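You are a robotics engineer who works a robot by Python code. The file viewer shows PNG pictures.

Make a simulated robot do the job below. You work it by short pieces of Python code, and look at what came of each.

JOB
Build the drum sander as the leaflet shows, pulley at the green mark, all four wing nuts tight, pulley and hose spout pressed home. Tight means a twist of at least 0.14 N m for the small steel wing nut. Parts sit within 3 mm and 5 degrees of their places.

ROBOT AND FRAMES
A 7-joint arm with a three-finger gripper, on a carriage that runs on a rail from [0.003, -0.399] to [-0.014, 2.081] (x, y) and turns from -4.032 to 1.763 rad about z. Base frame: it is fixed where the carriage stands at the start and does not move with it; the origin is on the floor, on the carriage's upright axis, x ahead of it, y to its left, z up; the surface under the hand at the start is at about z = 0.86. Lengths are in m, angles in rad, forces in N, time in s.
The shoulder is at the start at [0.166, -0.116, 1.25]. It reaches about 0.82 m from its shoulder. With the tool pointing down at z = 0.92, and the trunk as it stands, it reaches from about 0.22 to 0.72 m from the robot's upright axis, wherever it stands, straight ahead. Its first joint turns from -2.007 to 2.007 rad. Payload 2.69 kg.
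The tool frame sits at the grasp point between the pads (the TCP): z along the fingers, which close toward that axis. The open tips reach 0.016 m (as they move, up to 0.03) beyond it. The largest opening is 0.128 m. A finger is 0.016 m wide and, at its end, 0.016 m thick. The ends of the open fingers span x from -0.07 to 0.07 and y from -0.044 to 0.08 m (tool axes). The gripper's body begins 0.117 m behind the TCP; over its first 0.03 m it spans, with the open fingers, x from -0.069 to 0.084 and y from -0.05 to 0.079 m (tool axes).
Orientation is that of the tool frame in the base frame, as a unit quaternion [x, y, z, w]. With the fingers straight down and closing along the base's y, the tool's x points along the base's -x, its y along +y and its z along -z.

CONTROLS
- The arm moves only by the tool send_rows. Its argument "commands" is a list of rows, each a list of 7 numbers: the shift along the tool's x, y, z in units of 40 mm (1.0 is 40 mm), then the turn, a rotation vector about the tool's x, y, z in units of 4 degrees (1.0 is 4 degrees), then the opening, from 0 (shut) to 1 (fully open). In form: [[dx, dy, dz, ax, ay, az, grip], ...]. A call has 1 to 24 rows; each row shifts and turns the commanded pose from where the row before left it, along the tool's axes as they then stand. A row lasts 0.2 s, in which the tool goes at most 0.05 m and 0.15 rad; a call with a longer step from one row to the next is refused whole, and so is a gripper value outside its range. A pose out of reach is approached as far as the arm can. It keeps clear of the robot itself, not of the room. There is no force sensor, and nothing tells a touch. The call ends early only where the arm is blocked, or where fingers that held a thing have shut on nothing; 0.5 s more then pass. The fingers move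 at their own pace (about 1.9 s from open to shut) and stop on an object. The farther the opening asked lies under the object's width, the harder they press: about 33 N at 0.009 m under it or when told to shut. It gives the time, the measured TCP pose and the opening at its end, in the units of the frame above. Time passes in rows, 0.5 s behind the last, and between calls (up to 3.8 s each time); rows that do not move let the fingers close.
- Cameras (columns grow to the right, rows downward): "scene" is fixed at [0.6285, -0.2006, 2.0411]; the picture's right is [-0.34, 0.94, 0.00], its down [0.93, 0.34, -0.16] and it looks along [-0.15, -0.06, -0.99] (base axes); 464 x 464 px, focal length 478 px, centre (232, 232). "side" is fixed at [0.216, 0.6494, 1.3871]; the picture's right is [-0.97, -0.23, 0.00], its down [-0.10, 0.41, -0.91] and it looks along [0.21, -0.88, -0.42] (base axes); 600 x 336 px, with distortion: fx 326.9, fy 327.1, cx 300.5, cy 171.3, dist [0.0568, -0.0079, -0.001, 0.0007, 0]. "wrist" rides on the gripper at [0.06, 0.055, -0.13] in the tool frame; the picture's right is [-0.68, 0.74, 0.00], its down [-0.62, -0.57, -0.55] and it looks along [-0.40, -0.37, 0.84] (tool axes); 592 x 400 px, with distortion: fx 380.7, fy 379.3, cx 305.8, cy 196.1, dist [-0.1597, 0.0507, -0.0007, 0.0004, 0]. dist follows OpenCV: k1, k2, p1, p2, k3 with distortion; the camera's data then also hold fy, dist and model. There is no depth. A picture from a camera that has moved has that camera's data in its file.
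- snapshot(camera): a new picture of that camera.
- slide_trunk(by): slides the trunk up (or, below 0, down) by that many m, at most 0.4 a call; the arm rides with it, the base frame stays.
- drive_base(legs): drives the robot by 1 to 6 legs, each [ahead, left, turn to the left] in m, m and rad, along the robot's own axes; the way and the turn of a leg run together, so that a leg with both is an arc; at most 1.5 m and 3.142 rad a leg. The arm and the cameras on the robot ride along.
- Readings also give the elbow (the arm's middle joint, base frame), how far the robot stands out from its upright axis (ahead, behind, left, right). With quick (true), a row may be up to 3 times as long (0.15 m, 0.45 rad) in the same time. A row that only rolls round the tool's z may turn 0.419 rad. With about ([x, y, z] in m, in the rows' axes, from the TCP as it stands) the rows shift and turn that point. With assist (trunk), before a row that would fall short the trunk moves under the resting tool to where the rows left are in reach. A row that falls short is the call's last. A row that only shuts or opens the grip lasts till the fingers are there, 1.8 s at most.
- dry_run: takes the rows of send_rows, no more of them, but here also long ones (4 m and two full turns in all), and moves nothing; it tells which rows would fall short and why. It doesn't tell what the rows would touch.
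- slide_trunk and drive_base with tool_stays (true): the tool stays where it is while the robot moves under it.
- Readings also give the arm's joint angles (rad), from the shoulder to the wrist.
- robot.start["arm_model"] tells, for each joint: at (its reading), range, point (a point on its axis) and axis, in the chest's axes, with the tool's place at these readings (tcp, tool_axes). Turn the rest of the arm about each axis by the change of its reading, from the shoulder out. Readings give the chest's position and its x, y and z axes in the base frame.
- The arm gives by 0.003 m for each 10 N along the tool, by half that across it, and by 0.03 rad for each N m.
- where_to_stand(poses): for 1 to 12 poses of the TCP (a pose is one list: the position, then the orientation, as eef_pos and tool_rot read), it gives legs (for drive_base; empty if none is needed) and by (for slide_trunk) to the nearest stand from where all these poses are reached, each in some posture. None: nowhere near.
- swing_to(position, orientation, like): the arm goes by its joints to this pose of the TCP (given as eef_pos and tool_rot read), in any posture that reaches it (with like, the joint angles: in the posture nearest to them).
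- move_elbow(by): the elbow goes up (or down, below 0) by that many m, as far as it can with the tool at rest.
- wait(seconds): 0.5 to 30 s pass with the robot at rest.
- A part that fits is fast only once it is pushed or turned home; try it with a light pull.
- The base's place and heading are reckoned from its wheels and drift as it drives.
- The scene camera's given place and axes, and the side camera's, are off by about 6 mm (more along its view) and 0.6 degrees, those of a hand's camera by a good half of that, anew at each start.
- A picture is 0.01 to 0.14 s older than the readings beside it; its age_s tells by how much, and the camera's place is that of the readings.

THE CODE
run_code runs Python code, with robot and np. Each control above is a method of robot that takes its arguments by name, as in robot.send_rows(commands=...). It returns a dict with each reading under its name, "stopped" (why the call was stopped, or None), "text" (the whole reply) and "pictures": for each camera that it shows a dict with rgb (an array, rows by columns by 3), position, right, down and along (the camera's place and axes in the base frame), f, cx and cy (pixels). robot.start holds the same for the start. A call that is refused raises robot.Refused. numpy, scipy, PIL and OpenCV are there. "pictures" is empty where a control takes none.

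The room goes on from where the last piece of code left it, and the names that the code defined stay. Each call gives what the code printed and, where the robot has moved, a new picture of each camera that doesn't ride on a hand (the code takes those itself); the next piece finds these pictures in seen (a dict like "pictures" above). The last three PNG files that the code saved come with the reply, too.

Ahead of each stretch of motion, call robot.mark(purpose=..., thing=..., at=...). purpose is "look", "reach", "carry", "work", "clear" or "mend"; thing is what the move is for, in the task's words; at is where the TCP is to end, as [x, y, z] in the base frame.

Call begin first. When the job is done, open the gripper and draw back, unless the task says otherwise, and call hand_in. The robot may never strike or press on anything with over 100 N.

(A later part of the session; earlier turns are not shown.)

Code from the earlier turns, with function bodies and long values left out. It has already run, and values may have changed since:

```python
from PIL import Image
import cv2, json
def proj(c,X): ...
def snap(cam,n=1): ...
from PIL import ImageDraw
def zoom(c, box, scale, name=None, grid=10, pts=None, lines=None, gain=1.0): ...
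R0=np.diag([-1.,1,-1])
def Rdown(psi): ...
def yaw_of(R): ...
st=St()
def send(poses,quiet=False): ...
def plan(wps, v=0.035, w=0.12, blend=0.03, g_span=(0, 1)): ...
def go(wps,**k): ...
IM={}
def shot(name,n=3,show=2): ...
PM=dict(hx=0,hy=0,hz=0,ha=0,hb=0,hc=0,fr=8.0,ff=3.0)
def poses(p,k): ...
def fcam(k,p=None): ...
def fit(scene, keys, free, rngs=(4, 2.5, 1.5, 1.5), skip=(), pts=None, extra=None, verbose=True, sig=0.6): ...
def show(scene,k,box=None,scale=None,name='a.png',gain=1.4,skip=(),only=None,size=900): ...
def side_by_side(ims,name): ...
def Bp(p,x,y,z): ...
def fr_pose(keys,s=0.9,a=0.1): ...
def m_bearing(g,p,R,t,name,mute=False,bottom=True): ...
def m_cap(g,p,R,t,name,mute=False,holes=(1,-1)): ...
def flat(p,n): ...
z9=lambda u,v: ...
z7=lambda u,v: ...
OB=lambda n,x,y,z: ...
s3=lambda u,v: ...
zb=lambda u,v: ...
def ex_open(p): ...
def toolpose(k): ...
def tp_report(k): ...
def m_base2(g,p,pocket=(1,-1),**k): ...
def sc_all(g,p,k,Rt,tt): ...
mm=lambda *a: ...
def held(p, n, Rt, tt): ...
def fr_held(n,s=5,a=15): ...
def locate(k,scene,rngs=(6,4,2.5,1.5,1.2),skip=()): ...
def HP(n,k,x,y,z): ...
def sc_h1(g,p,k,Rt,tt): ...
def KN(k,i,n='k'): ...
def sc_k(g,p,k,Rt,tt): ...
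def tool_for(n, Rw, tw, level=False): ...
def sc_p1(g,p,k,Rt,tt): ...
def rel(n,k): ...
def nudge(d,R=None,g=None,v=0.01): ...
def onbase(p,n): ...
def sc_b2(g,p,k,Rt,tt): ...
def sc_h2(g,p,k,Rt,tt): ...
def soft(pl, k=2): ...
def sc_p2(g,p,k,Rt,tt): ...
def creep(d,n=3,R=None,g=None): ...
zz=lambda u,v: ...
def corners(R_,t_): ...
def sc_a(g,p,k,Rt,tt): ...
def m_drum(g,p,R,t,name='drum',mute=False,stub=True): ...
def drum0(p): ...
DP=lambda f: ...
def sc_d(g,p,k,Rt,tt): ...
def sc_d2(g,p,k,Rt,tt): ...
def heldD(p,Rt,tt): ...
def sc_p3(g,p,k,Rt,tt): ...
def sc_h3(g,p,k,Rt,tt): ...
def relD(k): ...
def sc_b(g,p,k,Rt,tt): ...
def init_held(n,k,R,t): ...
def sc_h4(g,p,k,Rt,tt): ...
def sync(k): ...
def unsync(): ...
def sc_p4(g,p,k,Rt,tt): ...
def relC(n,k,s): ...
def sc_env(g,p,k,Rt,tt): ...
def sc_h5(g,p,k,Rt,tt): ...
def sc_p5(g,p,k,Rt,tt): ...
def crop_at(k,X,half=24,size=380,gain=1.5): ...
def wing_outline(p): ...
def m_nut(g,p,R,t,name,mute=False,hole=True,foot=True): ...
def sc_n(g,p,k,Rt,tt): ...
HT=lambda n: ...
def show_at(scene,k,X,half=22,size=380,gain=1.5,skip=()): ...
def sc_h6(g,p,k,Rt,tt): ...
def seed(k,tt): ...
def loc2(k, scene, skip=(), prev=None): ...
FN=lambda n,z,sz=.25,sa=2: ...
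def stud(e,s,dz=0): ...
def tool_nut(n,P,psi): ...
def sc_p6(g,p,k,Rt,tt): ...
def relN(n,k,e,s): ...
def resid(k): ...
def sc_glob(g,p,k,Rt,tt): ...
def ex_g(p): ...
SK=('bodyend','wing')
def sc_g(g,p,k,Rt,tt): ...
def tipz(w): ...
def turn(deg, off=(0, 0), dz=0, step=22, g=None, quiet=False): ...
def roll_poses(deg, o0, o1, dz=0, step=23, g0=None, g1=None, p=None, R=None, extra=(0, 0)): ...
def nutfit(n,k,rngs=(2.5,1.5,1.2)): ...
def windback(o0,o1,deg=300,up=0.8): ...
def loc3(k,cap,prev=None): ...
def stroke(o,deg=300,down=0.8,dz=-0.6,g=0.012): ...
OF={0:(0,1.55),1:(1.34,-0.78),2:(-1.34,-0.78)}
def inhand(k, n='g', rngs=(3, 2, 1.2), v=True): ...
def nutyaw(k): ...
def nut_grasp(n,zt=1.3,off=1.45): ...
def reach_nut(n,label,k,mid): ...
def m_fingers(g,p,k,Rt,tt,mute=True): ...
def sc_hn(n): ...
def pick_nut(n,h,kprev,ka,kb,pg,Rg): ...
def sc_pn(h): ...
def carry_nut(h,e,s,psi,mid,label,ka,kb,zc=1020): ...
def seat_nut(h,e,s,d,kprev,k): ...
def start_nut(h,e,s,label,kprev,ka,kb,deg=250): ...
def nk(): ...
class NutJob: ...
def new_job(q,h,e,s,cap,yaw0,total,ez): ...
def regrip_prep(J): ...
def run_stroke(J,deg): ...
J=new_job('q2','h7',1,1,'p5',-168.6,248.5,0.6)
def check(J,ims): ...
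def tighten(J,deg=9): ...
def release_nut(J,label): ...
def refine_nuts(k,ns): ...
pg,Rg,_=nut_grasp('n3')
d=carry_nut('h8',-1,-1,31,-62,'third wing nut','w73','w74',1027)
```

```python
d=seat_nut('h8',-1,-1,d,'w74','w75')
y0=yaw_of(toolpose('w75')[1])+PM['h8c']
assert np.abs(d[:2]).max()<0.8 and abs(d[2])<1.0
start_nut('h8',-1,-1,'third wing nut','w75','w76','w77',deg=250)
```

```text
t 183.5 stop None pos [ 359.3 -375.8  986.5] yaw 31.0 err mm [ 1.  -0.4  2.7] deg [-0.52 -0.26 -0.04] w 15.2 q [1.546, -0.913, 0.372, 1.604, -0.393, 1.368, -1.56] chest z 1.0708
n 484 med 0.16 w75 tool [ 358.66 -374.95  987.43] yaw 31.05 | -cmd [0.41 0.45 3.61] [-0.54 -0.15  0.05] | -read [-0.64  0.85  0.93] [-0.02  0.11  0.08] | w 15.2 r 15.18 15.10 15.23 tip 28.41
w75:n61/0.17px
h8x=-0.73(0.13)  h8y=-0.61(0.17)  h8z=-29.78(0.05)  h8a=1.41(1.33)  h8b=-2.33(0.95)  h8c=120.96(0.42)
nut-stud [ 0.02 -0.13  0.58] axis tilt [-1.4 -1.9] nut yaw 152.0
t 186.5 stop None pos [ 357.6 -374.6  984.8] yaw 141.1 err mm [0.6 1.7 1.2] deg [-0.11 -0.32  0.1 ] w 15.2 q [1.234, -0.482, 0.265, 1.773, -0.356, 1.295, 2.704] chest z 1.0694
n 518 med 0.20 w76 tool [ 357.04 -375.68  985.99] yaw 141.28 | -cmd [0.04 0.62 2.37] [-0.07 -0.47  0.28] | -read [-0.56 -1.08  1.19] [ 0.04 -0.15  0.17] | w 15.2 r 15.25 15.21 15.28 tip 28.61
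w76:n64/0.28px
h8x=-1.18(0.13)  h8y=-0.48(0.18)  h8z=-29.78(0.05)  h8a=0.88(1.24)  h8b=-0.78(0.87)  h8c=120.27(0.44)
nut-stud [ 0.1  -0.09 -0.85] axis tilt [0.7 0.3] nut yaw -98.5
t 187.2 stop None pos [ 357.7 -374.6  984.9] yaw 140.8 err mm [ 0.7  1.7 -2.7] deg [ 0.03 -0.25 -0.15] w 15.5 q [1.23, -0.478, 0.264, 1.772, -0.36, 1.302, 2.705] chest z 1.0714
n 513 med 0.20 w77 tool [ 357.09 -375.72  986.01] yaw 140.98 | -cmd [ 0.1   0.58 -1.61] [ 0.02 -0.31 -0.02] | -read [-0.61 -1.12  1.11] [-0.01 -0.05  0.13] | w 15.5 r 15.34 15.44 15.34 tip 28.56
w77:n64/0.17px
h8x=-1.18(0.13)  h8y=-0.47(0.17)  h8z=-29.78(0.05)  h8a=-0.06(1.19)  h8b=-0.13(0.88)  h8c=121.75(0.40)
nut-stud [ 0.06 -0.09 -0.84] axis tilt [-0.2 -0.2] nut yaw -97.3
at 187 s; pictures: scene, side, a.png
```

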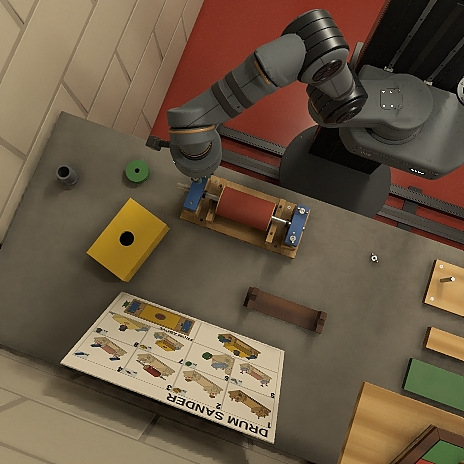

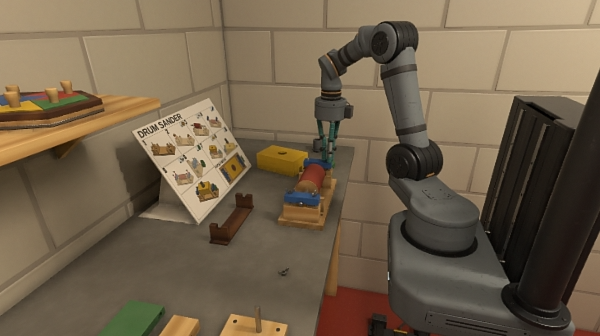

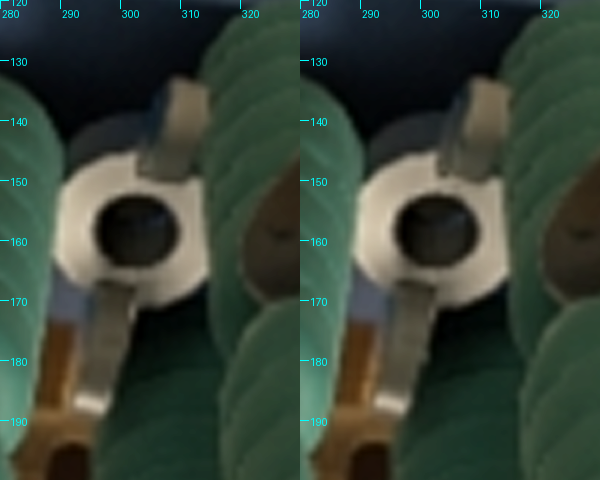

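```python
J=new_job('q3','h8',-1,-1,'p4',152.0,249.5,1.0)
for i in range(3):
    regrip_prep(J); run_stroke(J,300)
    assert st.last['gripper_width']<0.0167
regrip_prep(J)
side_by_side(J.ims,'a.png')
```

```text
n 529 med 0.20 w108 tool [ 358.13 -376.94  985.46] yaw 80.89 | -cmd [-1.62 -0.    0.81] [-0.3  -0.08 -0.11] | -read [-0.17 -0.34  1.16] [-0.15 -0.26 -0.02] | w 37.7 r 26.66 26.57 26.73 tip 29.95
w108:n99/0.18px
q3x=-34.04(0.08)  q3y=-124.98(0.07)  q3z=96.14(0.21)  q3c=-98.91(0.35)
tmp [ 1.1200e+00 -2.0000e-02 -2.9570e+01  1.3000e-01 -2.8000e-01 -1.7944e+02]
total 250.5 to go [1.77 0.84 0.09] angle off 0.6 z exp 96.61
t 196.2 stop None pos [ 359.6 -375.2  983.9] yaw 140.8 err mm [-0.7 -0.2 -0.1] deg [-0.51 -0.06 -0.15] w 16.0 q [1.223, -0.48, 0.272, 1.766, -0.367, 1.295, 2.723] chest z 1.07
n 529 med 0.21 w109 tool [ 357.57 -377.35  984.15] yaw 81.11 | -cmd [-0.72  0.03  0.15] [-0.16 -0.25  0.11] | -read [-1.73  1.55  0.95] [-0.07 -0.18  0.03] | w 37.4 r 26.67 26.60 26.77 tip 29.92
w109:n102/0.15px
q3x=-34.05(0.08)  q3y=-124.95(0.07)  q3z=95.24(0.20)  q3c=-400.23(0.40)
tmp [ 1.5600e+00 -4.2000e-01 -2.9160e+01  2.7000e-01 -1.2000e-01 -1.2097e+02]
total 551.9 to go [-0.27  0.23  0.56] angle off -1.0 z exp 95.77
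t 205.1 stop None pos [ 360.6 -377.1  983.9] yaw 140.7 err mm [0.9 0.4 0. ] deg [ 0.07 -0.15 -0.26] w 15.6 q [1.216, -0.459, 0.278, 1.761, -0.36, 1.3, 2.707] chest z 1.0702
n 551 med 0.22 w110 tool [ 357.3  -374.73  984.27] yaw 80.99 | -cmd [-1.26 -0.12  0.12] [-0.3  -0.36 -0.01] | -read [-1.6  -0.33 -0.23] [-0.04 -0.14  0.07] | w 38.0 r 26.79 26.88 26.90 tip 29.95
w110:n93/0.18px
q3x=-34.04(0.08)  q3y=-124.97(0.07)  q3z=94.45(0.23)  q3c=-697.71(0.42)
tmp [ -0.94  -1.04 -30.09   0.41  -0.24 -58.34]
total 849.3 to go [ 0.37  0.32 -0.39] angle off 1.7 z exp 94.94
t 213.9 stop None pos [ 356.9 -375.8  981.9] yaw 140.7 err mm [-0.9 -0.2 -1.2] deg [-0.15 -0.43 -0.26] w 15.3 q [1.225, -0.471, 0.265, 1.789, -0.351, 1.274, 2.717] chest z 1.0716
n 522 med 0.20 w111 tool [ 360.25 -376.36  983.33] yaw 80.99 | -cmd [-0.62 -0.27 -0.85] [-0.29 -0.14 -0.01] | -read [-1.55  0.64  0.43] [-0.13 -0.16 -0.09] | w 37.5 r 26.53 26.40 26.69 tip 29.91
w111:n99/0.19px
q3x=-34.03(0.08)  q3y=-125.01(0.07)  q3z=93.65(0.22)  q3c=-998.42(0.35)
tmp [  0.19   2.   -29.93   0.19  -0.26   0.95]
total 1150.1 to go [-0.38  0.27 -0.28] angle off 0.9 z exp 94.10
at 218 s; pictures: scene, side, a.png
```

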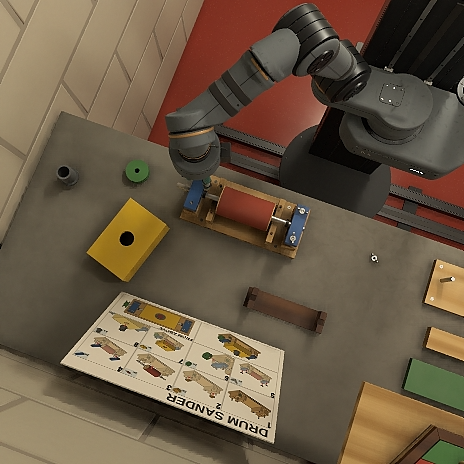

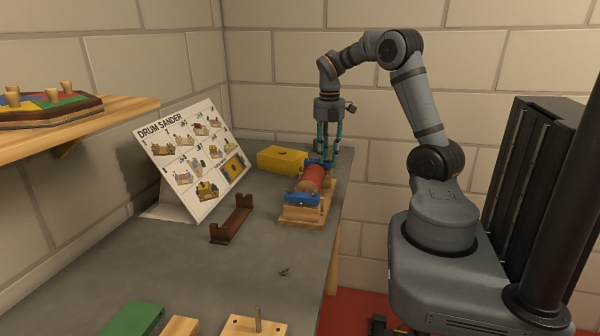

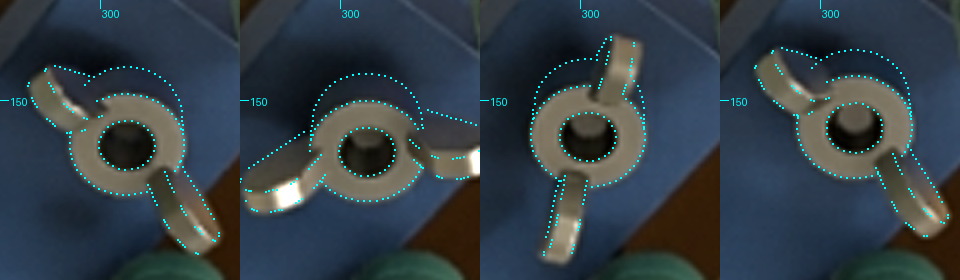

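```python
ims_=[]
for k,q,z in (('w104','q2',94.19),('w111','q3',93.65),('w58','q1',93.64)):
    u=proj(fcam(k),Bp(PM,PM[q+'x'],PM[q+'y'],z+PM['nh'])); s=20
    M=np.array([[s,0,-(u[0]-10)*s],[0,s,-(u[1]-10)*s]]); a=cv2.warpAffine(IM[k]['rgb'],M,(400,400),flags=cv2.INTER_CUBIC).astype(float); a=(a/a.max())**.7*255
    im=Image.fromarray(a.astype(np.uint8)); dd=ImageDraw.Draw(im); dd.line([(0,200),(400,200)],fill=(0,255,255)); ims_.append(im)
side_by_side(ims_,'a.png')
```

```text
at 218 s; pictures: a.png
```

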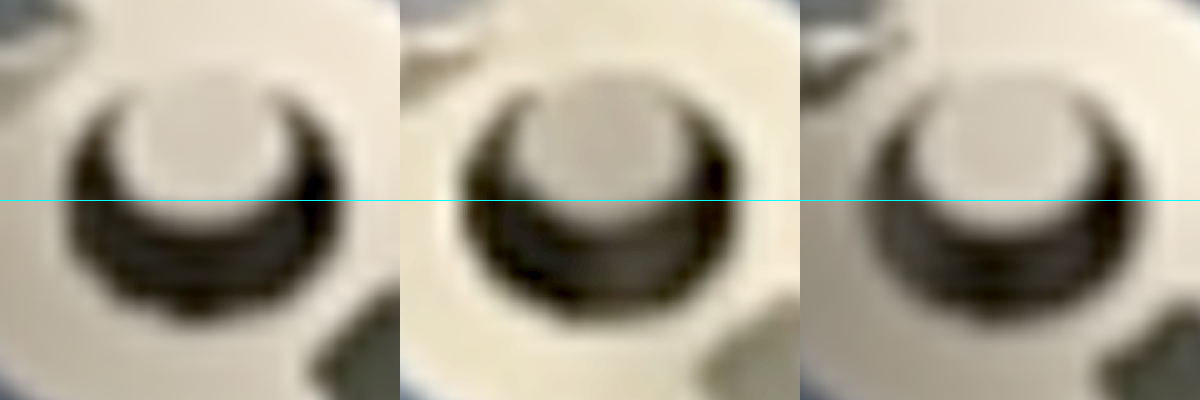

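```python
ims=[]
run_stroke(J,1440-J.total-J.c+2); check(J,ims)
tighten(J,8); check(J,ims); side_by_side(ims,'a.png')
```

```text
t 222.6 stop None pos [ 358.3 -374.1  982.1] yaw 150.2 err mm [-1.6  0.3 -1.1] deg [-0.28 -0.16  0.2 ] w 16.1 q [1.264, -0.534, 0.279, 1.766, -0.361, 1.285, 2.576] chest z 1.0709
lag -0.5  past four turns 2.3  wrist give 0.22  w 16.1  off (0.1,0.9)
t 224.0 stop None pos [ 358.6 -374.3  982. ] yaw 142.6 err mm [-1.5  0.2 -1.2] deg [-0.29  0.22  0.54] w 15.5 q [1.241, -0.51, 0.276, 1.772, -0.367, 1.285, 2.709] chest z 1.0708
lag -2.0  past four turns 11.4  wrist give 0.57  w 15.5  off (0.3,0.9)
at 224 s; pictures: scene, side, a.png
```

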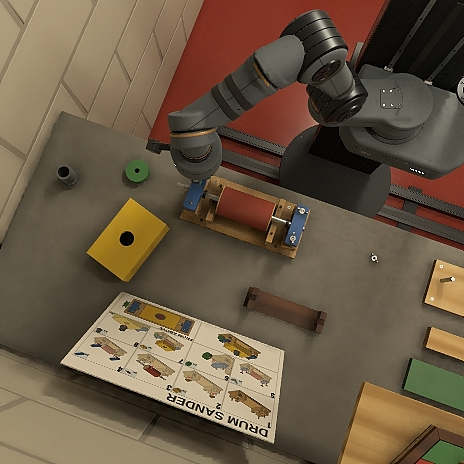

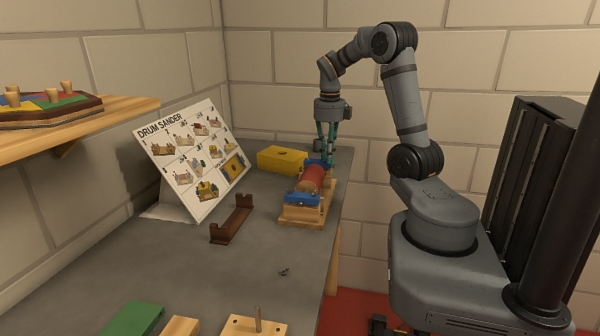

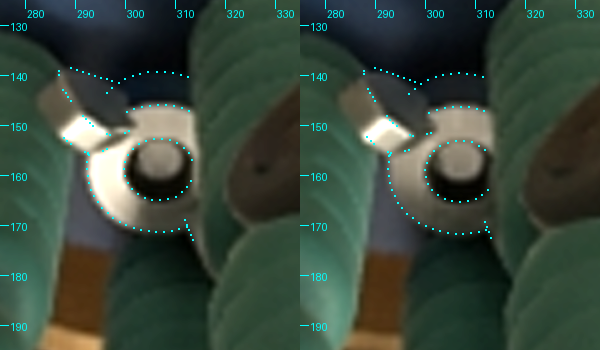

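```python
send(roll_poses(10,J.o,J.o,step=7,g0=0.005)); check(J,ims); side_by_side(ims,'a.png')
```

```text
t 224.8 stop None pos [ 358.8 -374.4  982. ] yaw 132.9 err mm [-1.5  0.3 -1.2] deg [-0.52  0.23  0.86] w 15.5 q [1.216, -0.473, 0.271, 1.78, -0.365, 1.281, 2.868] chest z 1.0709
lag -2.1  past four turns 21.3  wrist give 0.84  w 15.5  off (0.3,0.8)
at 225 s; pictures: scene, side, a.png
```

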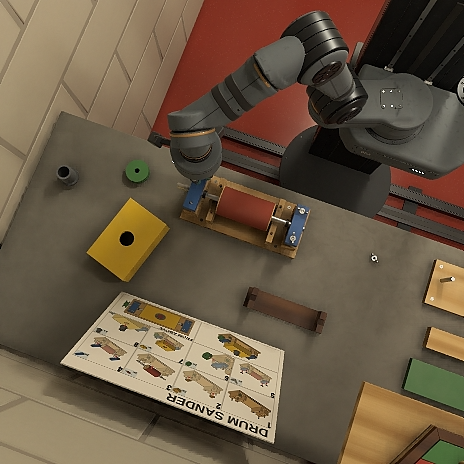

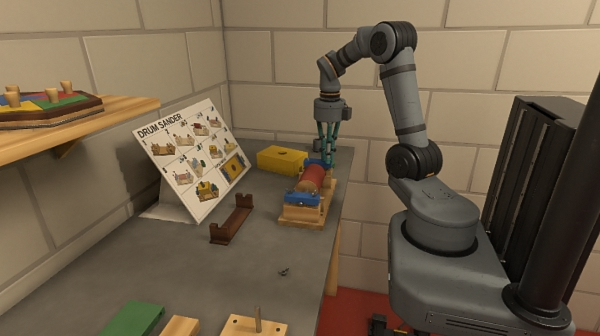

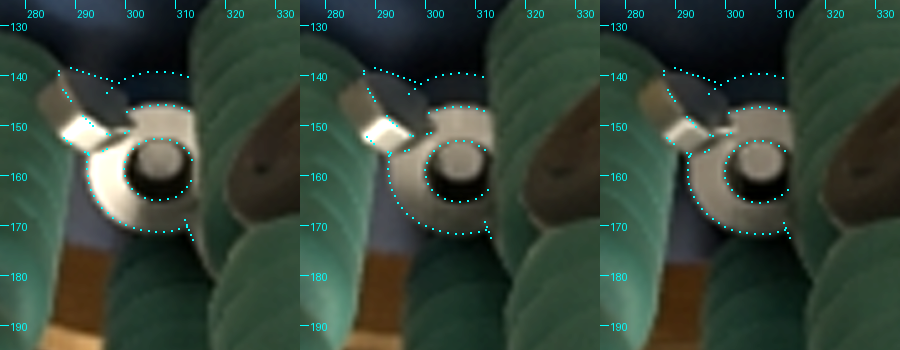

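```python
J.total=1440+21.3
p1=st.cp+mm(0,0,1.5)
send([(st.cp+mm(0,0,.6),st.cR.copy(),0.020/0.128),(p1,st.cR.copy(),0.028/0.128),(p1,st.cR.copy(),0.038/0.128)]+roll_poses(-120,OF[0],OF[2],g0=0.038,p=p1))
J.f=2; J.o=OF[2]; k=nk(); shot(k,n=2,show=0); PM['q3c']=J.yaw0-J.total-PM['Byaw']; PM['q3z']=93
loc2(k,sc_g,skip=SK+('p4.','p5.')); sc=nutfit('q3',k); J.total=J.yaw0-PM['q3c']-PM['Byaw']; J.c=(PM['tmpc']-120+90)%180-90; print(J.total,J.c)
tt,Rt=toolpose(k); J.d=stud(-1,-1)-(Rt@R0)@np.array([*J.o,-29.])-tt; J.d[2]=983-tt[2]; print(J.d)
assert abs(J.c)<8
ims=[]; run_stroke(J,12); lag,err=check(J,ims)
for i in range(6):
    if lag>3 or st.last['gripper_width']>0.0164: break
    send(roll_poses(12,J.o,J.o,step=12,g0=0.012)); lag,err=check(J,ims)
side_by_side(ims,'a.png')
```

```text
t 228.0 stop None pos [ 360.2 -378.2  982.4] yaw -107.8 err mm [ 0.8 -1.  -2.3] deg [-0.07  0.09  0.17] w 37.9 q [1.384, -0.693, 0.328, 1.682, -0.379, 1.337, 0.815] chest z 1.0709
n 453 med 0.18 w115 tool [ 360.22 -378.1   984.16] yaw -107.87 | -cmd [ 0.78 -0.89 -0.54] [0.04 0.08 0.13] | -read [0.02 0.1  1.76] [ 0.11 -0.01 -0.05] | w 37.9 r 26.58 26.53 26.72 tip 29.78
w115:n106/0.21px
q3x=-33.96(0.09)  q3y=-125.07(0.06)  q3z=92.98(0.21)  q3c=-1307.23(0.42)
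tmp [-1.380e+00 -2.250e+00 -3.144e+01  9.000e-02 -1.000e-02 -1.190e+02]
1458.8675988099587 -59.000407713583115
[-1.43229682  0.5634622  -1.16453152]
Traceback (most recent call last):
  File "code95", line 8, in <module>
    assert abs(J.c)<8
           ^^^^^^^^^^
AssertionError
at 228 s; pictures: scene, side
```

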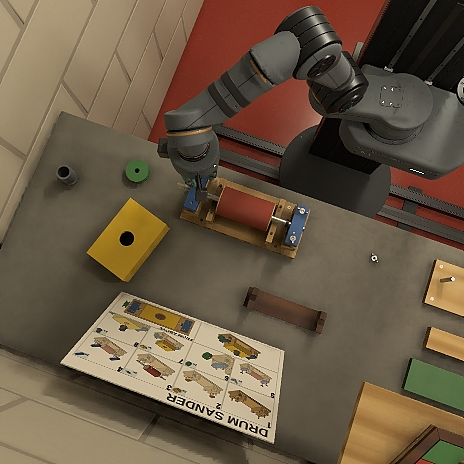

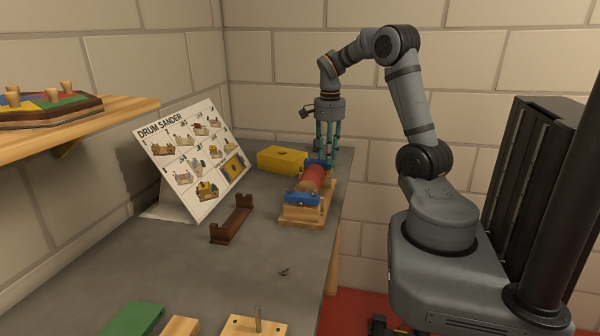

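```python
J.f=1; J.o=OF[1]; J.c=(PM['tmpc']-60+90)%180-90
J.d=stud(-1,-1)-(Rt@R0)@np.array([*J.o,-29.])-tt; J.d[2]=983-tt[2]; J.d[:2]*=1.5; print(J.c,J.d)
ims=[]; run_stroke(J,8); lag,err=check(J,ims)
for i in range(6):
    if lag>3 or st.last['gripper_width']>0.0164: break
    send(roll_poses(12,J.o,J.o,step=12,g0=0.012)); lag,err=check(J,ims)
side_by_side(ims,'a.png')
```

```text
0.9995922864168847 [-0.91506002  4.67130886 -1.16453152]
t 229.4 stop None pos [ 361.  -375.6  981.4] yaw -115.3 err mm [ 2.  -1.  -2.1] deg [-0.38  0.17  0.67] w 15.8 q [1.412, -0.744, 0.33, 1.686, -0.38, 1.325, 0.976] chest z 1.0714
lag 5.4  past four turns 21.9  wrist give 0.71  w 15.8  off (2.3,-1.0)
at 229 s; pictures: scene, side, a.png
```

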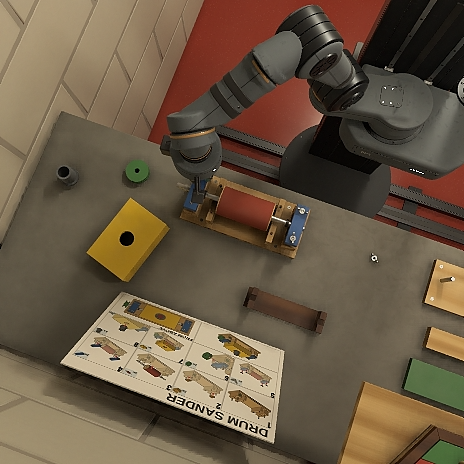

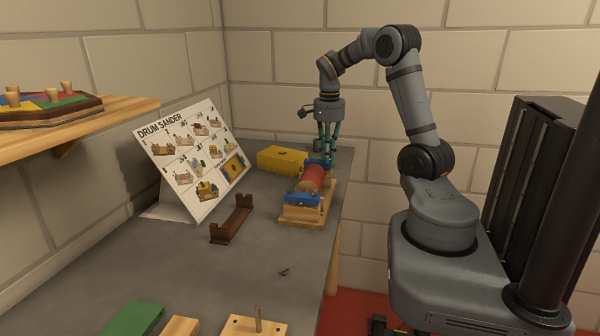

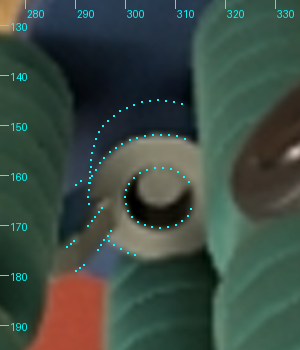

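```python
tighten(J,6); lag,err=check(J,ims)
for i in range(4):
    if err>1.4 or (lag>8 and err>1.0): break
    send(roll_poses(6,J.o,J.o,step=7,g0=0.005)); lag,err=check(J,ims)
side_by_side(ims,'a.png')
```

```text
t 230.6 stop None pos [ 360.5 -373.6  982.6] yaw -120.5 err mm [ 1.4  1.1 -0.9] deg [-0.73  0.38  1.48] w 16.3 q [1.4, -0.733, 0.323, 1.698, -0.384, 1.318, 1.073] chest z 1.0714
lag 10.1  past four turns 22.3  wrist give 1.60  w 16.3  off (3.2,-0.9)
at 231 s; pictures: scene, side, a.png
```

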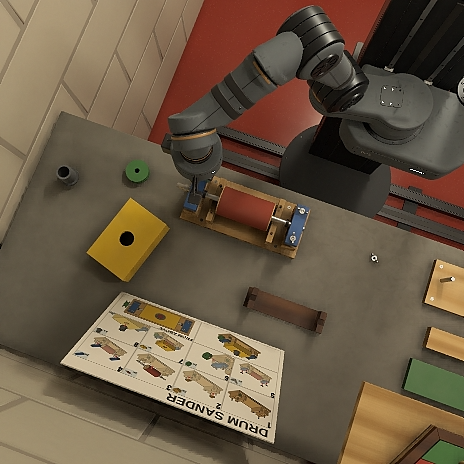

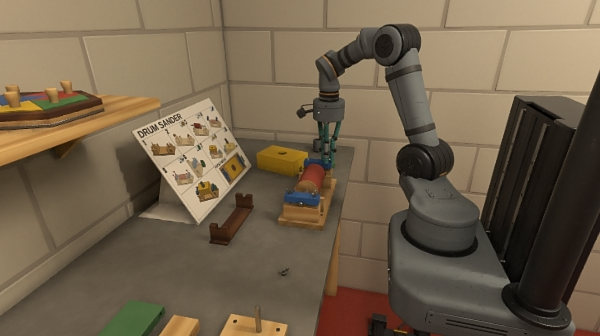

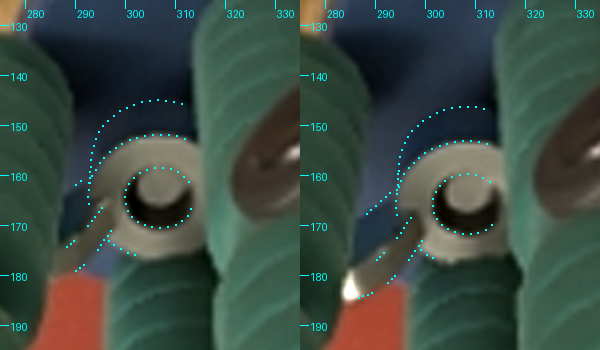

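```python
J.yaw0-=21.5
release_nut(J,'third wing nut')
def reach_nut(n,label,k,mid):
    pg,Rg,psi=nut_grasp(n)
    robot.mark(purpose='reach',thing=label,at=list(mm(pg)))
    send(soft(plan([(st.cp+mm(0,0,42),None,None),(mm(pg[0],pg[1],1012),Rdown(mid),0.028),(mm(pg[0],pg[1],912),Rg,0.027)],v=0.04,w=.145,blend=0.02),1))
    shot(k,show=0); loc2(k,sc_g,skip=SK+('p5.',)); return pg,Rg
pg,Rg=reach_nut('n4','fourth wing nut','w80',-74)
refine_nuts('w80',['n4']); init_held('tmp','w80',*flat(PM,'n4'))
show(sc_g,'w80',(0,0,592,400),1.3,'a.png',gain=1.3);
```

```text
t 231.6 stop None pos [ 358.8 -376.3  983.7] yaw -122.1 err mm [-0.3 -1.6 -1.3] deg [ 0.11 -0.2  -0.11] w 35.5 q [1.405, -0.723, 0.325, 1.689, -0.37, 1.326, 1.073] chest z 1.0714
n 479 med 0.17 w118 tool [ 360.23 -375.35  984.68] yaw -121.89 | -cmd [ 1.13 -0.63 -0.34] [ 0.21 -0.05  0.11] | -read [1.43 0.95 0.98] [0.1  0.15 0.22] | w 35.5 r 25.49 25.52 25.63 tip 29.66
w118:n609/0.17px
p4x=-0.30(0.11)  p4y=-124.96(0.05)  p4c=0.39(0.08)  p4b=-0.08(0.30)  p4z=73.27(0.14)
w118 tool [ 360.1  -375.35  984.55] yaw -121.89 | -cmd [ 1.   -0.63 -0.47] [ 0.21 -0.17  0.1 ] | -read [1.3  0.95 0.85] [0.1  0.03 0.21] | w 35.5 r 25.49 25.52 25.63 tip 29.66
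w118:n104/0.27px
q3x=-33.96(0.10)  q3y=-125.14(0.06)  q3z=92.87(0.22)  q3c=129.55(0.46)
tmp [ 1.6900e+00 -1.0000e+00 -3.1920e+01 -3.0000e-02 -2.6000e-01 -1.0819e+02]
start yaw 130.13459932300796
t 235.7 stop None pos [386.4  85.8 906.9] yaw -70.6 err mm [-0.1 -0.  -5.1] deg [-0.29 -0.21 -0.26] w 26.5 q [0.744, -1.489, 0.248, 2.176, -0.229, 0.836, 1.765] chest z 1.0713
n 143 med 0.09 w80 tool [386.33  86.51 909.37] yaw -70.40 | -cmd [-0.15  0.69 -2.63] [-0.21 -0.23 -0.04] | -read [-0.07  0.71  2.47] [ 0.09 -0.01  0.22] | w 26.5 r 20.98 20.93 21.00 tip 29.24
w80:n143/0.09px
n4x=385.93(0.94)  n4y=86.33(0.60)  n4yaw=49.64(2.00)
w80 tool [386.8   85.89 908.89] yaw -70.40 | -cmd [ 0.31  0.07 -3.11] [-0.22 -0.23 -0.04] | -read [0.4  0.09 1.99] [ 0.07 -0.01  0.22] | w 26.5 r 20.98 20.93 21.00 tip 29.24
tmp [ -0.94  -0.79 -49.14  -0.14   0.28 120.04]
at 236 s; pictures: scene, side, a.png
```

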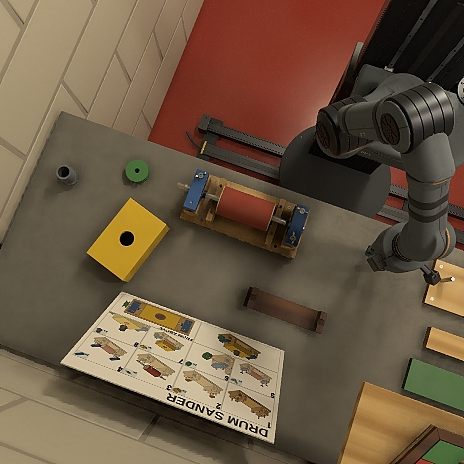

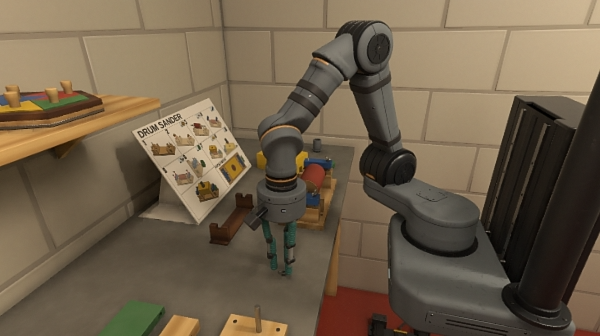

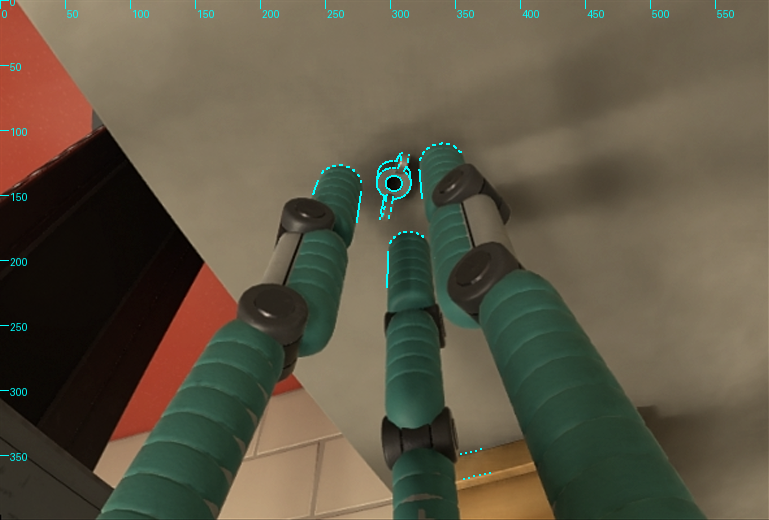

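```python
pg,Rg,_=nut_grasp('n4')
pick_nut('n4','h9','w80','w81','w82',pg,Rg)
```

```text
t 236.7 stop None pos [387.3  85.5 890.4] yaw -70.7 err mm [ 0.5  0.2 -2.9] deg [-0.26 -0.37 -0.35] w 26.5 q [0.754, -1.496, 0.295, 2.199, -0.204, 0.752, 1.785] chest z 1.0713
n 143 med 0.10 w81 tool [387.36  84.56 890.23] yaw -70.56 | -cmd [ 0.54 -0.78 -3.09] [-0.02 -0.33 -0.2 ] | -read [ 0.06 -0.94 -0.17] [0.25 0.04 0.16] | w 26.5 r 21.00 20.96 20.85 tip 29.35
to go [-0.32  0.83 -0.78]
t 237.4 stop None pos [387.   84.9 889.2] yaw -70.0 err mm [ 0.4 -1.1 -3.3] deg [-0.2  -0.28  0.31] w 15.1 q [0.752, -1.497, 0.298, 2.199, -0.204, 0.747, 1.78] chest z 1.0713
n 88 med 0.14 w82 tool [386.53  85.74 890.35] yaw -70.08 | -cmd [-0.04 -0.27 -2.2 ] [-0.13 -0.26  0.28] | -read [-0.47  0.84  1.15] [ 0.07  0.02 -0.03] | w 15.1 r 15.46 15.54 15.40 tip 28.24
h9 [ -0.87  -0.46 -30.59  -0.2    0.21 119.72]
w82:n62/0.23px
h9x=-0.59(0.18)  h9y=-0.84(0.20)  h9z=-30.57(0.25)  h9a=0.47(1.28)  h9b=-2.24(0.97)  h9c=119.97(0.48)
at 237 s; pictures: scene, side, a.png
```

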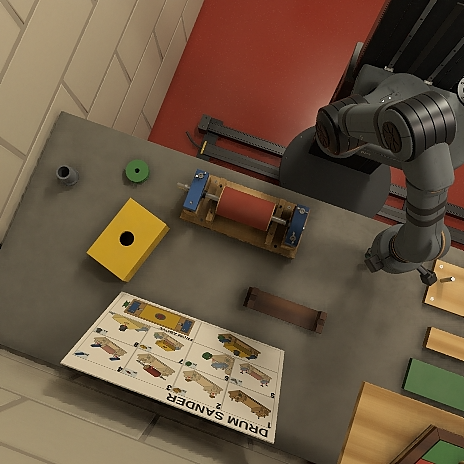

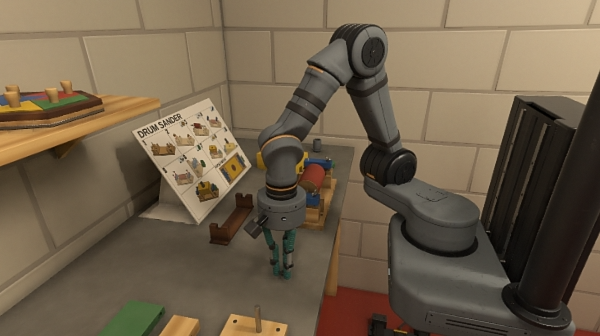

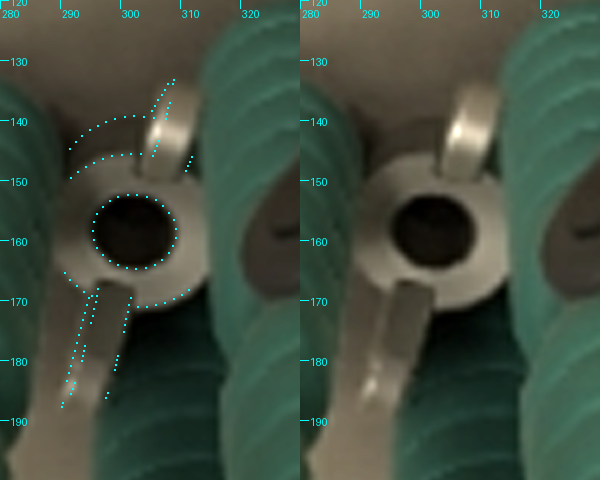

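```python
fit(sc_hn('h9'),['w82'],FN('h9',-30.2,.05),rngs=(1.5,1.2))
st.cp=st.cp+mm(0,0,-0.8)
d=carry_nut('h9',1,-1,67,-50,'fourth wing nut','w83','w84',1027)
```

```text
w82:n63/0.24px
h9x=-0.74(0.15)  h9y=-0.71(0.18)  h9z=-30.20(0.05)  h9a=0.53(1.27)  h9b=-2.27(0.97)  h9c=119.80(0.47)
t 242.4 stop None pos [ 426.9 -373.3  993.5] yaw 66.8 err mm [ 0.9  1.3 -2.8] deg [-0.35 -0.09 -0.16] w 15.1 q [1.36, -0.778, 0.489, 1.375, -0.443, 1.513, -2.189] chest z 1.0711
n 670 med 0.18 w83 tool [ 426.25 -373.58  994.8 ] yaw 66.88 | -cmd [ 0.2   1.03 -1.47] [-0.2  -0.12 -0.12] | -read [-0.65 -0.28  1.3 ] [ 0.15 -0.03  0.04] | w 15.1 r 15.28 15.40 15.18 tip 28.40
w83:n62/0.20px
h9x=-0.69(0.13)  h9y=-0.64(0.18)  h9z=-30.20(0.05)  h9a=-0.05(1.30)  h9b=-2.31(0.92)  h9c=118.18(0.53)
nut-stud [0.22 1.   7.53] axis tilt [-1.1 -1.9] nut yaw -175.0
t 243.3 stop None pos [ 427.2 -374.7  989.1] yaw 66.8 err mm [ 1.3  0.6 -1.6] deg [-0.29 -0.19 -0.16] w 15.1 q [1.363, -0.78, 0.497, 1.382, -0.435, 1.494, -2.183] chest z 1.0711
n 678 med 0.18 w84 tool [ 426.91 -374.85  989.6 ] yaw 66.89 | -cmd [ 1.    0.41 -1.15] [-0.2  -0.17 -0.11] | -read [-0.29 -0.15  0.5 ] [0.09 0.02 0.05] | w 15.1 r 15.25 15.37 15.20 tip 28.42
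nut-stud [ 0.9  -0.27  2.33] axis tilt [-1.1 -1.9] nut yaw -174.9
at 243 s; pictures: scene, side, a.png
```

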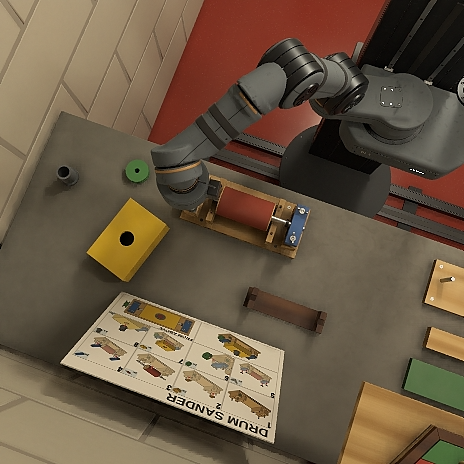

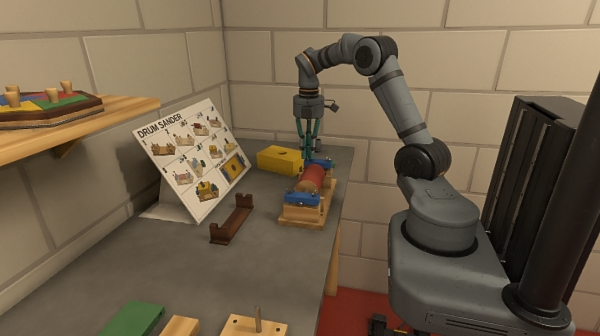

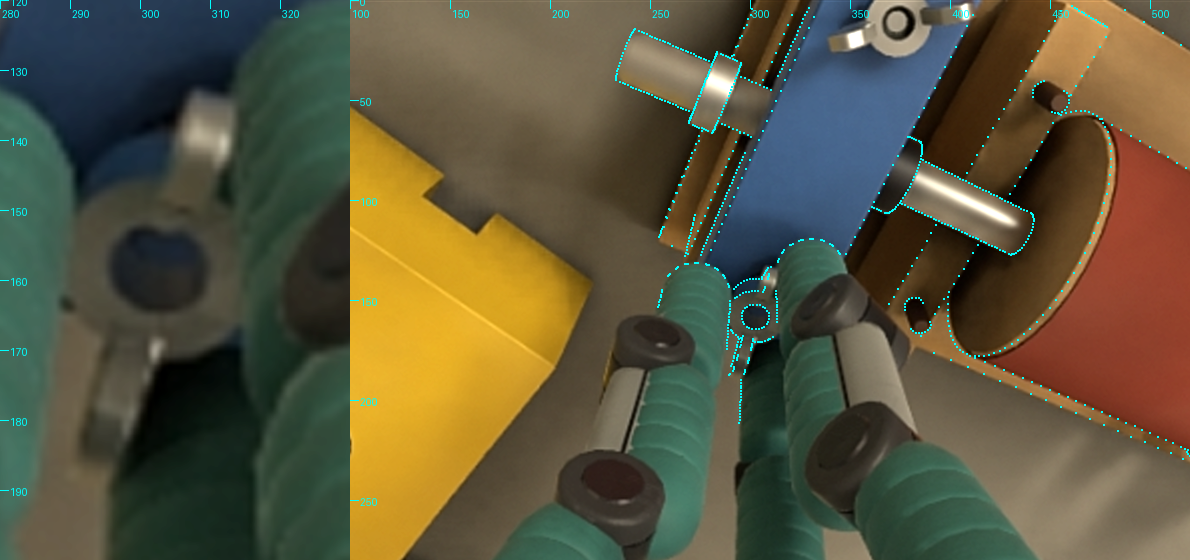

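```python
d=seat_nut('h9',1,-1,d,'w84','w85')
y0=yaw_of(toolpose('w85')[1])+PM['h9c']; print(y0)
assert np.abs(d[:2]).max()<0.8 and abs(d[2])<1.0
start_nut('h9',1,-1,'fourth wing nut','w85','w86','w87',deg=280)
```

```text
t 244.2 stop None pos [ 426.8 -375.1  985.5] yaw 66.9 err mm [ 1.7 -0.1 -0.7] deg [-0.54 -0.22 -0.1 ] w 15.8 q [1.368, -0.791, 0.494, 1.4, -0.429, 1.471, -2.169] chest z 1.0711
n 668 med 0.18 w85 tool [ 426.39 -374.09  987.45] yaw 66.90 | -cmd [1.29 0.93 1.24] [-0.4  -0.31 -0.1 ] | -read [-0.41  1.01  1.95] [ 0.14 -0.09  0.  ] | w 15.8 r 15.54 15.49 15.51 tip 28.51
w85:n65/0.15px
h9x=-1.42(0.13)  h9y=-0.47(0.17)  h9z=-30.20(0.05)  h9a=-0.47(1.18)  h9b=-0.14(0.88)  h9c=120.39(0.46)
nut-stud [ 0.02 -0.22  0.19] axis tilt [-0.8  0.5] nut yaw -172.7
187.29826836137306
t 247.4 stop None pos [ 423.3 -374.9  984.1] yaw 146.9 err mm [-0.2  1.2 -1.9] deg [ 0.04 -0.25 -0.13] w 15.8 q [1.03, -0.323, 0.394, 1.571, -0.389, 1.388, 2.616] chest z 1.0712
n 408 med 0.20 w86 tool [ 425.07 -375.04  986.16] yaw 147.10 | -cmd [1.55 1.08 0.14] [ 0.04 -0.31  0.1 ] | -read [ 1.77 -0.14  2.06] [-0.01 -0.05  0.24] | w 15.8 r 15.33 15.11 15.38 tip 28.72
w86:n62/0.19px
h9x=-1.44(0.13)  h9y=-0.22(0.17)  h9z=-30.20(0.05)  h9a=0.09(1.20)  h9b=-0.41(0.87)  h9c=121.80(0.45)
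nut-stud [ 0.15 -0.05 -1.11] axis tilt [ 0.1 -0.2] nut yaw -91.1
t 247.8 stop None pos [ 423.3 -375.   984.2] yaw 147.0 err mm [-0.2  1.1 -5.8] deg [ 0.33 -0.1   0.01] w 15.8 q [1.028, -0.321, 0.396, 1.567, -0.393, 1.396, 2.611] chest z 1.0711
n 411 med 0.19 w87 tool [ 425.14 -375.12  986.29] yaw 147.00 | -cmd [ 1.61  1.   -3.73] [ 0.22 -0.1  -0.  ] | -read [ 1.84 -0.12  2.09] [-0.11 -0.   -0.01] | w 15.8 r 15.35 15.07 15.39 tip 28.73
w87:n63/0.20px
h9x=-1.49(0.13)  h9y=-0.24(0.17)  h9z=-30.20(0.05)  h9a=0.10(1.18)  h9b=-0.37(0.85)  h9c=121.30(0.45)
nut-stud [ 0.16 -0.05 -0.98] axis tilt [ 0.3 -0.3] nut yaw -91.7
at 248 s; pictures: scene, side, a.png
```

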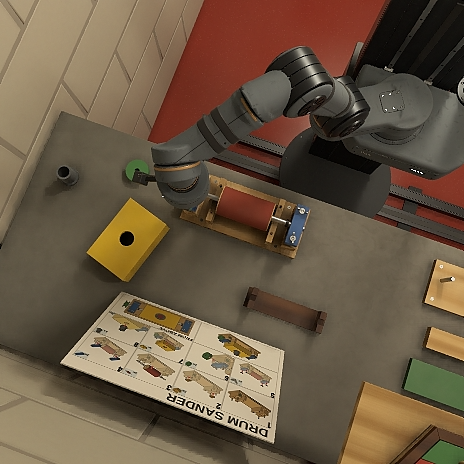

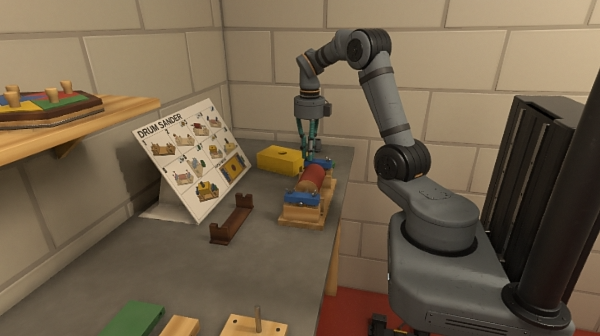

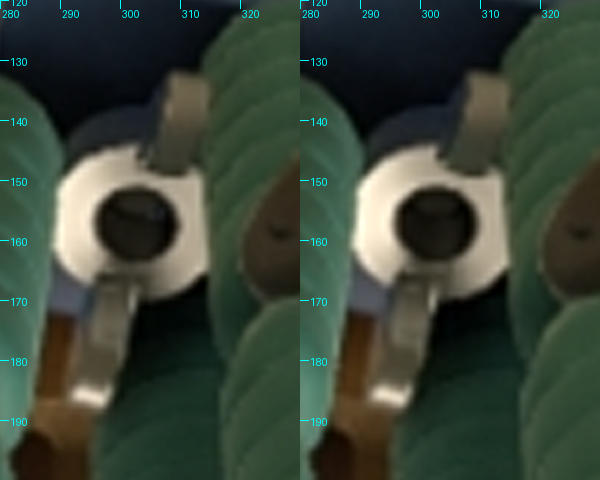

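```python
J=new_job('q4','h9',1,-1,'p4',187.3,278.8,-1.0)
for i in range(3):
    regrip_prep(J); run_stroke(J,300)
    assert st.last['gripper_width']<0.0167
regrip_prep(J)
ims=[]
run_stroke(J,1440-J.total-J.c+2); lag,err=check(J,ims)
side_by_side(J.ims+ims,'a.png')
```

```text
n 558 med 0.18 w119 tool [ 426.9  -377.79  985.72] yaw 87.49 | -cmd [ 0.45 -0.98 -0.86] [-0.21 -0.23  0.49] | -read [-0.7  -0.09  1.22] [-0.04 -0.07  0.08] | w 37.8 r 26.72 26.84 26.69 tip 29.92
w119:n98/0.14px
q4x=34.06(0.08)  q4y=-125.09(0.08)  q4z=96.50(0.21)  q4c=-93.54(0.35)
tmp [  2.21   0.65 -29.45   0.24  -0.2  179.34]
total 280.5 to go [ 0.94  2.26 -0.24] angle off -0.7 z exp 96.53
t 256.0 stop None pos [ 427.9 -374.7  982.4] yaw 147.0 err mm [ 1.6 -0.6 -3.2] deg [-0.44  0.13  0.01] w 16.2 q [1.016, -0.318, 0.398, 1.569, -0.401, 1.384, 2.63] chest z 1.0697
n 563 med 0.18 w120 tool [ 426.02 -377.43  984.72] yaw 87.19 | -cmd [ 1.4  -0.76 -0.88] [-0.16 -0.08  0.19] | -read [-0.28 -0.03 -0.38] [-0.   -0.08 -0.05] | w 37.9 r 26.77 26.91 26.67 tip 29.92
w120:n104/0.17px
q4x=34.06(0.08)  q4y=-125.07(0.08)  q4z=95.57(0.20)  q4c=-393.63(0.42)
tmp [ 1.8900e+00 -3.1000e-01 -2.9400e+01  9.0000e-02 -1.6000e-01 -1.2045e+02]
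total 580.6 to go [-0.5   0.64 -0.08] angle off -0.5 z exp 95.69
t 264.7 stop None pos [ 427.6 -377.4  981.4] yaw 146.6 err mm [ 1.7 -1.  -3.4] deg [ 0.11 -0.03 -0.35] w 15.5 q [1.025, -0.314, 0.407, 1.557, -0.393, 1.393, 2.616] chest z 1.0693
n 550 med 0.19 w121 tool [ 424.78 -375.22  983.99] yaw 87.12 | -cmd [ 0.32 -1.61 -1.19] [-0.11 -0.32  0.12] | -read [-0.12 -0.22  0.99] [-0.18 -0.07 -0.12] | w 38.0 r 26.80 26.97 26.80 tip 30.01
w121:n91/0.18px
q4x=34.02(0.08)  q4y=-125.04(0.07)  q4z=94.72(0.22)  q4c=-692.00(0.40)
tmp [ -0.26  -1.5  -29.52   0.32  -0.09 -58.75]
total 878.9 to go [ 0.75  1.08 -0.18] angle off 1.2 z exp 94.86
t 273.4 stop None pos [ 425.5 -373.8  982.5] yaw 147.1 err mm [ 1.4  0.5 -1.8] deg [-0.02 -0.47  0.12] w 15.2 q [1.04, -0.34, 0.396, 1.58, -0.382, 1.372, 2.625] chest z 1.0698
n 550 med 0.18 w122 tool [ 427.55 -374.53  983.91] yaw 87.26 | -cmd [ 0.38 -0.1  -1.58] [-0.22 -0.15  0.26] | -read [-1.15  0.17  0.81] [-0.14 -0.24  0.02] | w 37.7 r 26.53 26.67 26.51 tip 29.87
w122:n78/0.16px
q4x=34.00(0.08)  q4y=-125.02(0.08)  q4z=93.91(0.23)  q4c=-993.41(0.69)
tmp [ -1.01   1.18 -30.26   0.17  -0.21  -0.31]
total 1180.3 to go [ 0.33 -1.01 -0.91] angle off -0.3 z exp 94.02
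t 281.2 stop None pos [ 427.2 -373.7  981.6] yaw -174.3 err mm [ 1.5 -0.3 -2.4] deg [-0.57 -0.14  0.7 ] w 16.1 q [1.107, -0.443, 0.412, 1.559, -0.396, 1.375, 1.99] chest z 1.0702
lag -1.5  past four turns 3.0  wrist give 0.82  w 16.1  off (1.4,1.0)
at 281 s; pictures: scene, side, a.png
```

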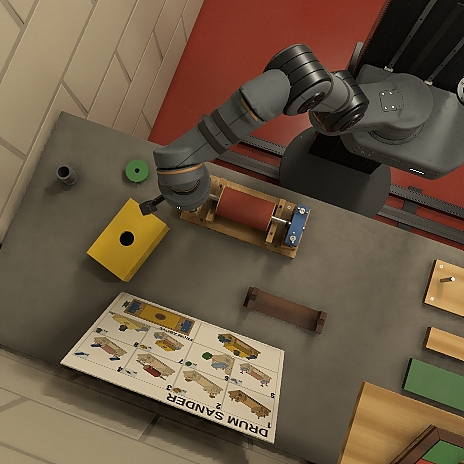

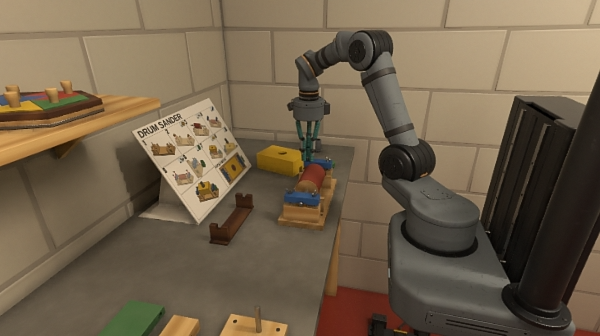

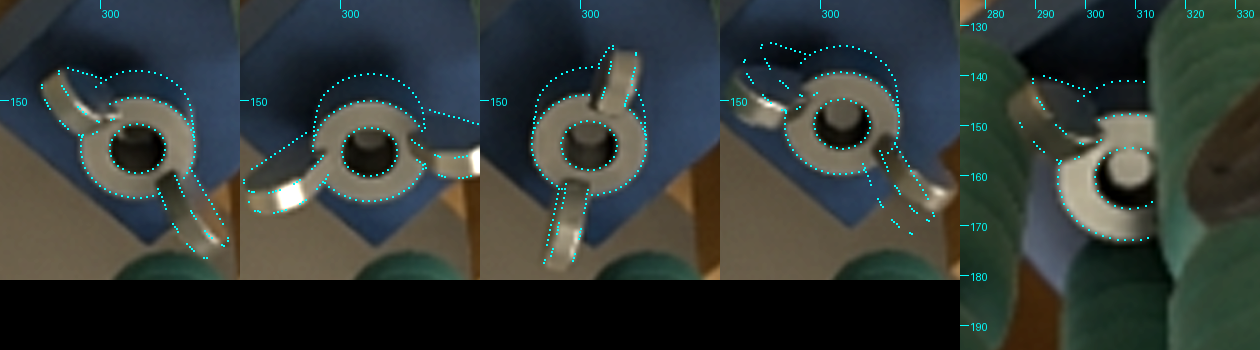

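```python
tighten(J,7); lag,err=check(J,ims)
for i in range(6):
    if (err>1.5 and lag>3) or (lag>8 and err>1.0) or err>2.2: break
    send(roll_poses(5,J.o,J.o,step=7,g0=0.005)); lag,err=check(J,ims)
side_by_side(ims,'a.png')
```

```text
t 282.3 stop None pos [ 427.1 -372.4  981.6] yaw -179.4 err mm [ 1.2  1.  -2.4] deg [-0.92 -0.21  2.54] w 17.3 q [1.091, -0.429, 0.405, 1.571, -0.398, 1.363, 2.087] chest z 1.0701
lag 2.6  past four turns 4.2  wrist give 2.49  w 17.3  off (1.6,1.7)
at 282 s; pictures: scene, side, a.png
```

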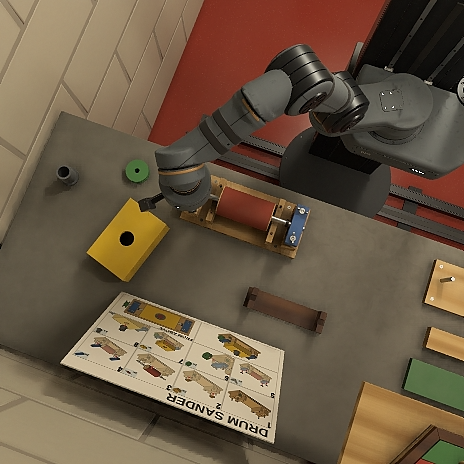

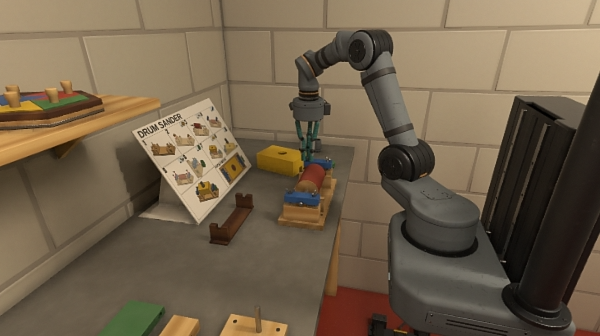

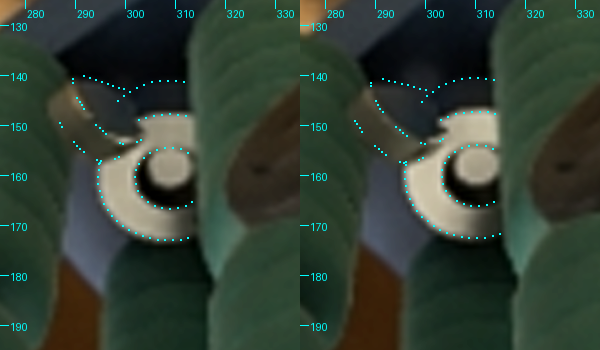

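```python
J.yaw0-=1.5
release_nut(J,'fourth wing nut')
go([(st.cp+mm(0,0,42),None,None)],v=0.035)
shot('w88',show=0); loc2('w88',sc_g,skip=SK)
S2=snap('scene',4); D2=snap('side',4)
zoom(D2,(280,20,440,200),6,'a.png',gain=1.3)
zoom(IM['w14'],(0,140,170,370),5,'b.png',gain=1.5)
```

```text
t 283.5 stop None pos [ 426.4 -373.4  983.1] yaw 177.9 err mm [ 0.5 -0.  -2.4] deg [-0.23  0.12 -0.1 ] w 35.7 q [1.087, -0.417, 0.407, 1.56, -0.398, 1.388, 2.115] chest z 1.0701
n 618 med 0.23 w125 tool [ 426.69 -372.19  983.35] yaw 177.95 | -cmd [ 0.82  1.21 -2.11] [-0.19  0.02 -0.08] | -read [0.29 1.21 0.25] [ 0.04 -0.1   0.02] | w 35.7 r 24.98 24.91 25.03 tip 30.06
w125:n694/0.21px
p4x=-0.43(0.12)  p4y=-124.78(0.18)  p4c=0.20(0.24)  p4b=-1.16(0.26)  p4z=73.21(0.15)
w125 tool [ 426.69 -372.19  983.34] yaw 177.95 | -cmd [ 0.81  1.2  -2.12] [-0.19  0.01 -0.08] | -read [0.29 1.21 0.24] [ 0.04 -0.11  0.02] | w 35.7 r 24.98 24.91 25.03 tip 30.06
w125:n97/0.21px
q4x=34.01(0.08)  q4y=-125.02(0.08)  q4z=93.00(0.23)  q4c=187.05(0.39)
tmp [ 1.400e-01  3.300e+00 -3.061e+01 -1.900e-01  1.000e-02  9.460e+00]
start yaw 185.43459932300797
t 284.5 stop None pos [ 426.3 -373.4 1023.4] yaw 178.1 err mm [ 0.4 -0.  -4.1] deg [-0.23  0.    0.02] w 35.7 q [1.061, -0.379, 0.379, 1.428, -0.475, 1.59, 2.021] chest z 1.0701
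n 758 med 0.19 w88 tool [ 427.08 -374.57 1024.9 ] yaw 178.14 | -cmd [ 1.21 -1.17 -2.56] [-0.25 -0.05  0.1 ] | -read [ 0.78 -1.17  1.5 ] [-0.02 -0.05  0.08] | w 35.7 r 25.74 25.73 25.82 tip 30.05
at 285 s; pictures: scene, side, a.png, b.png
```

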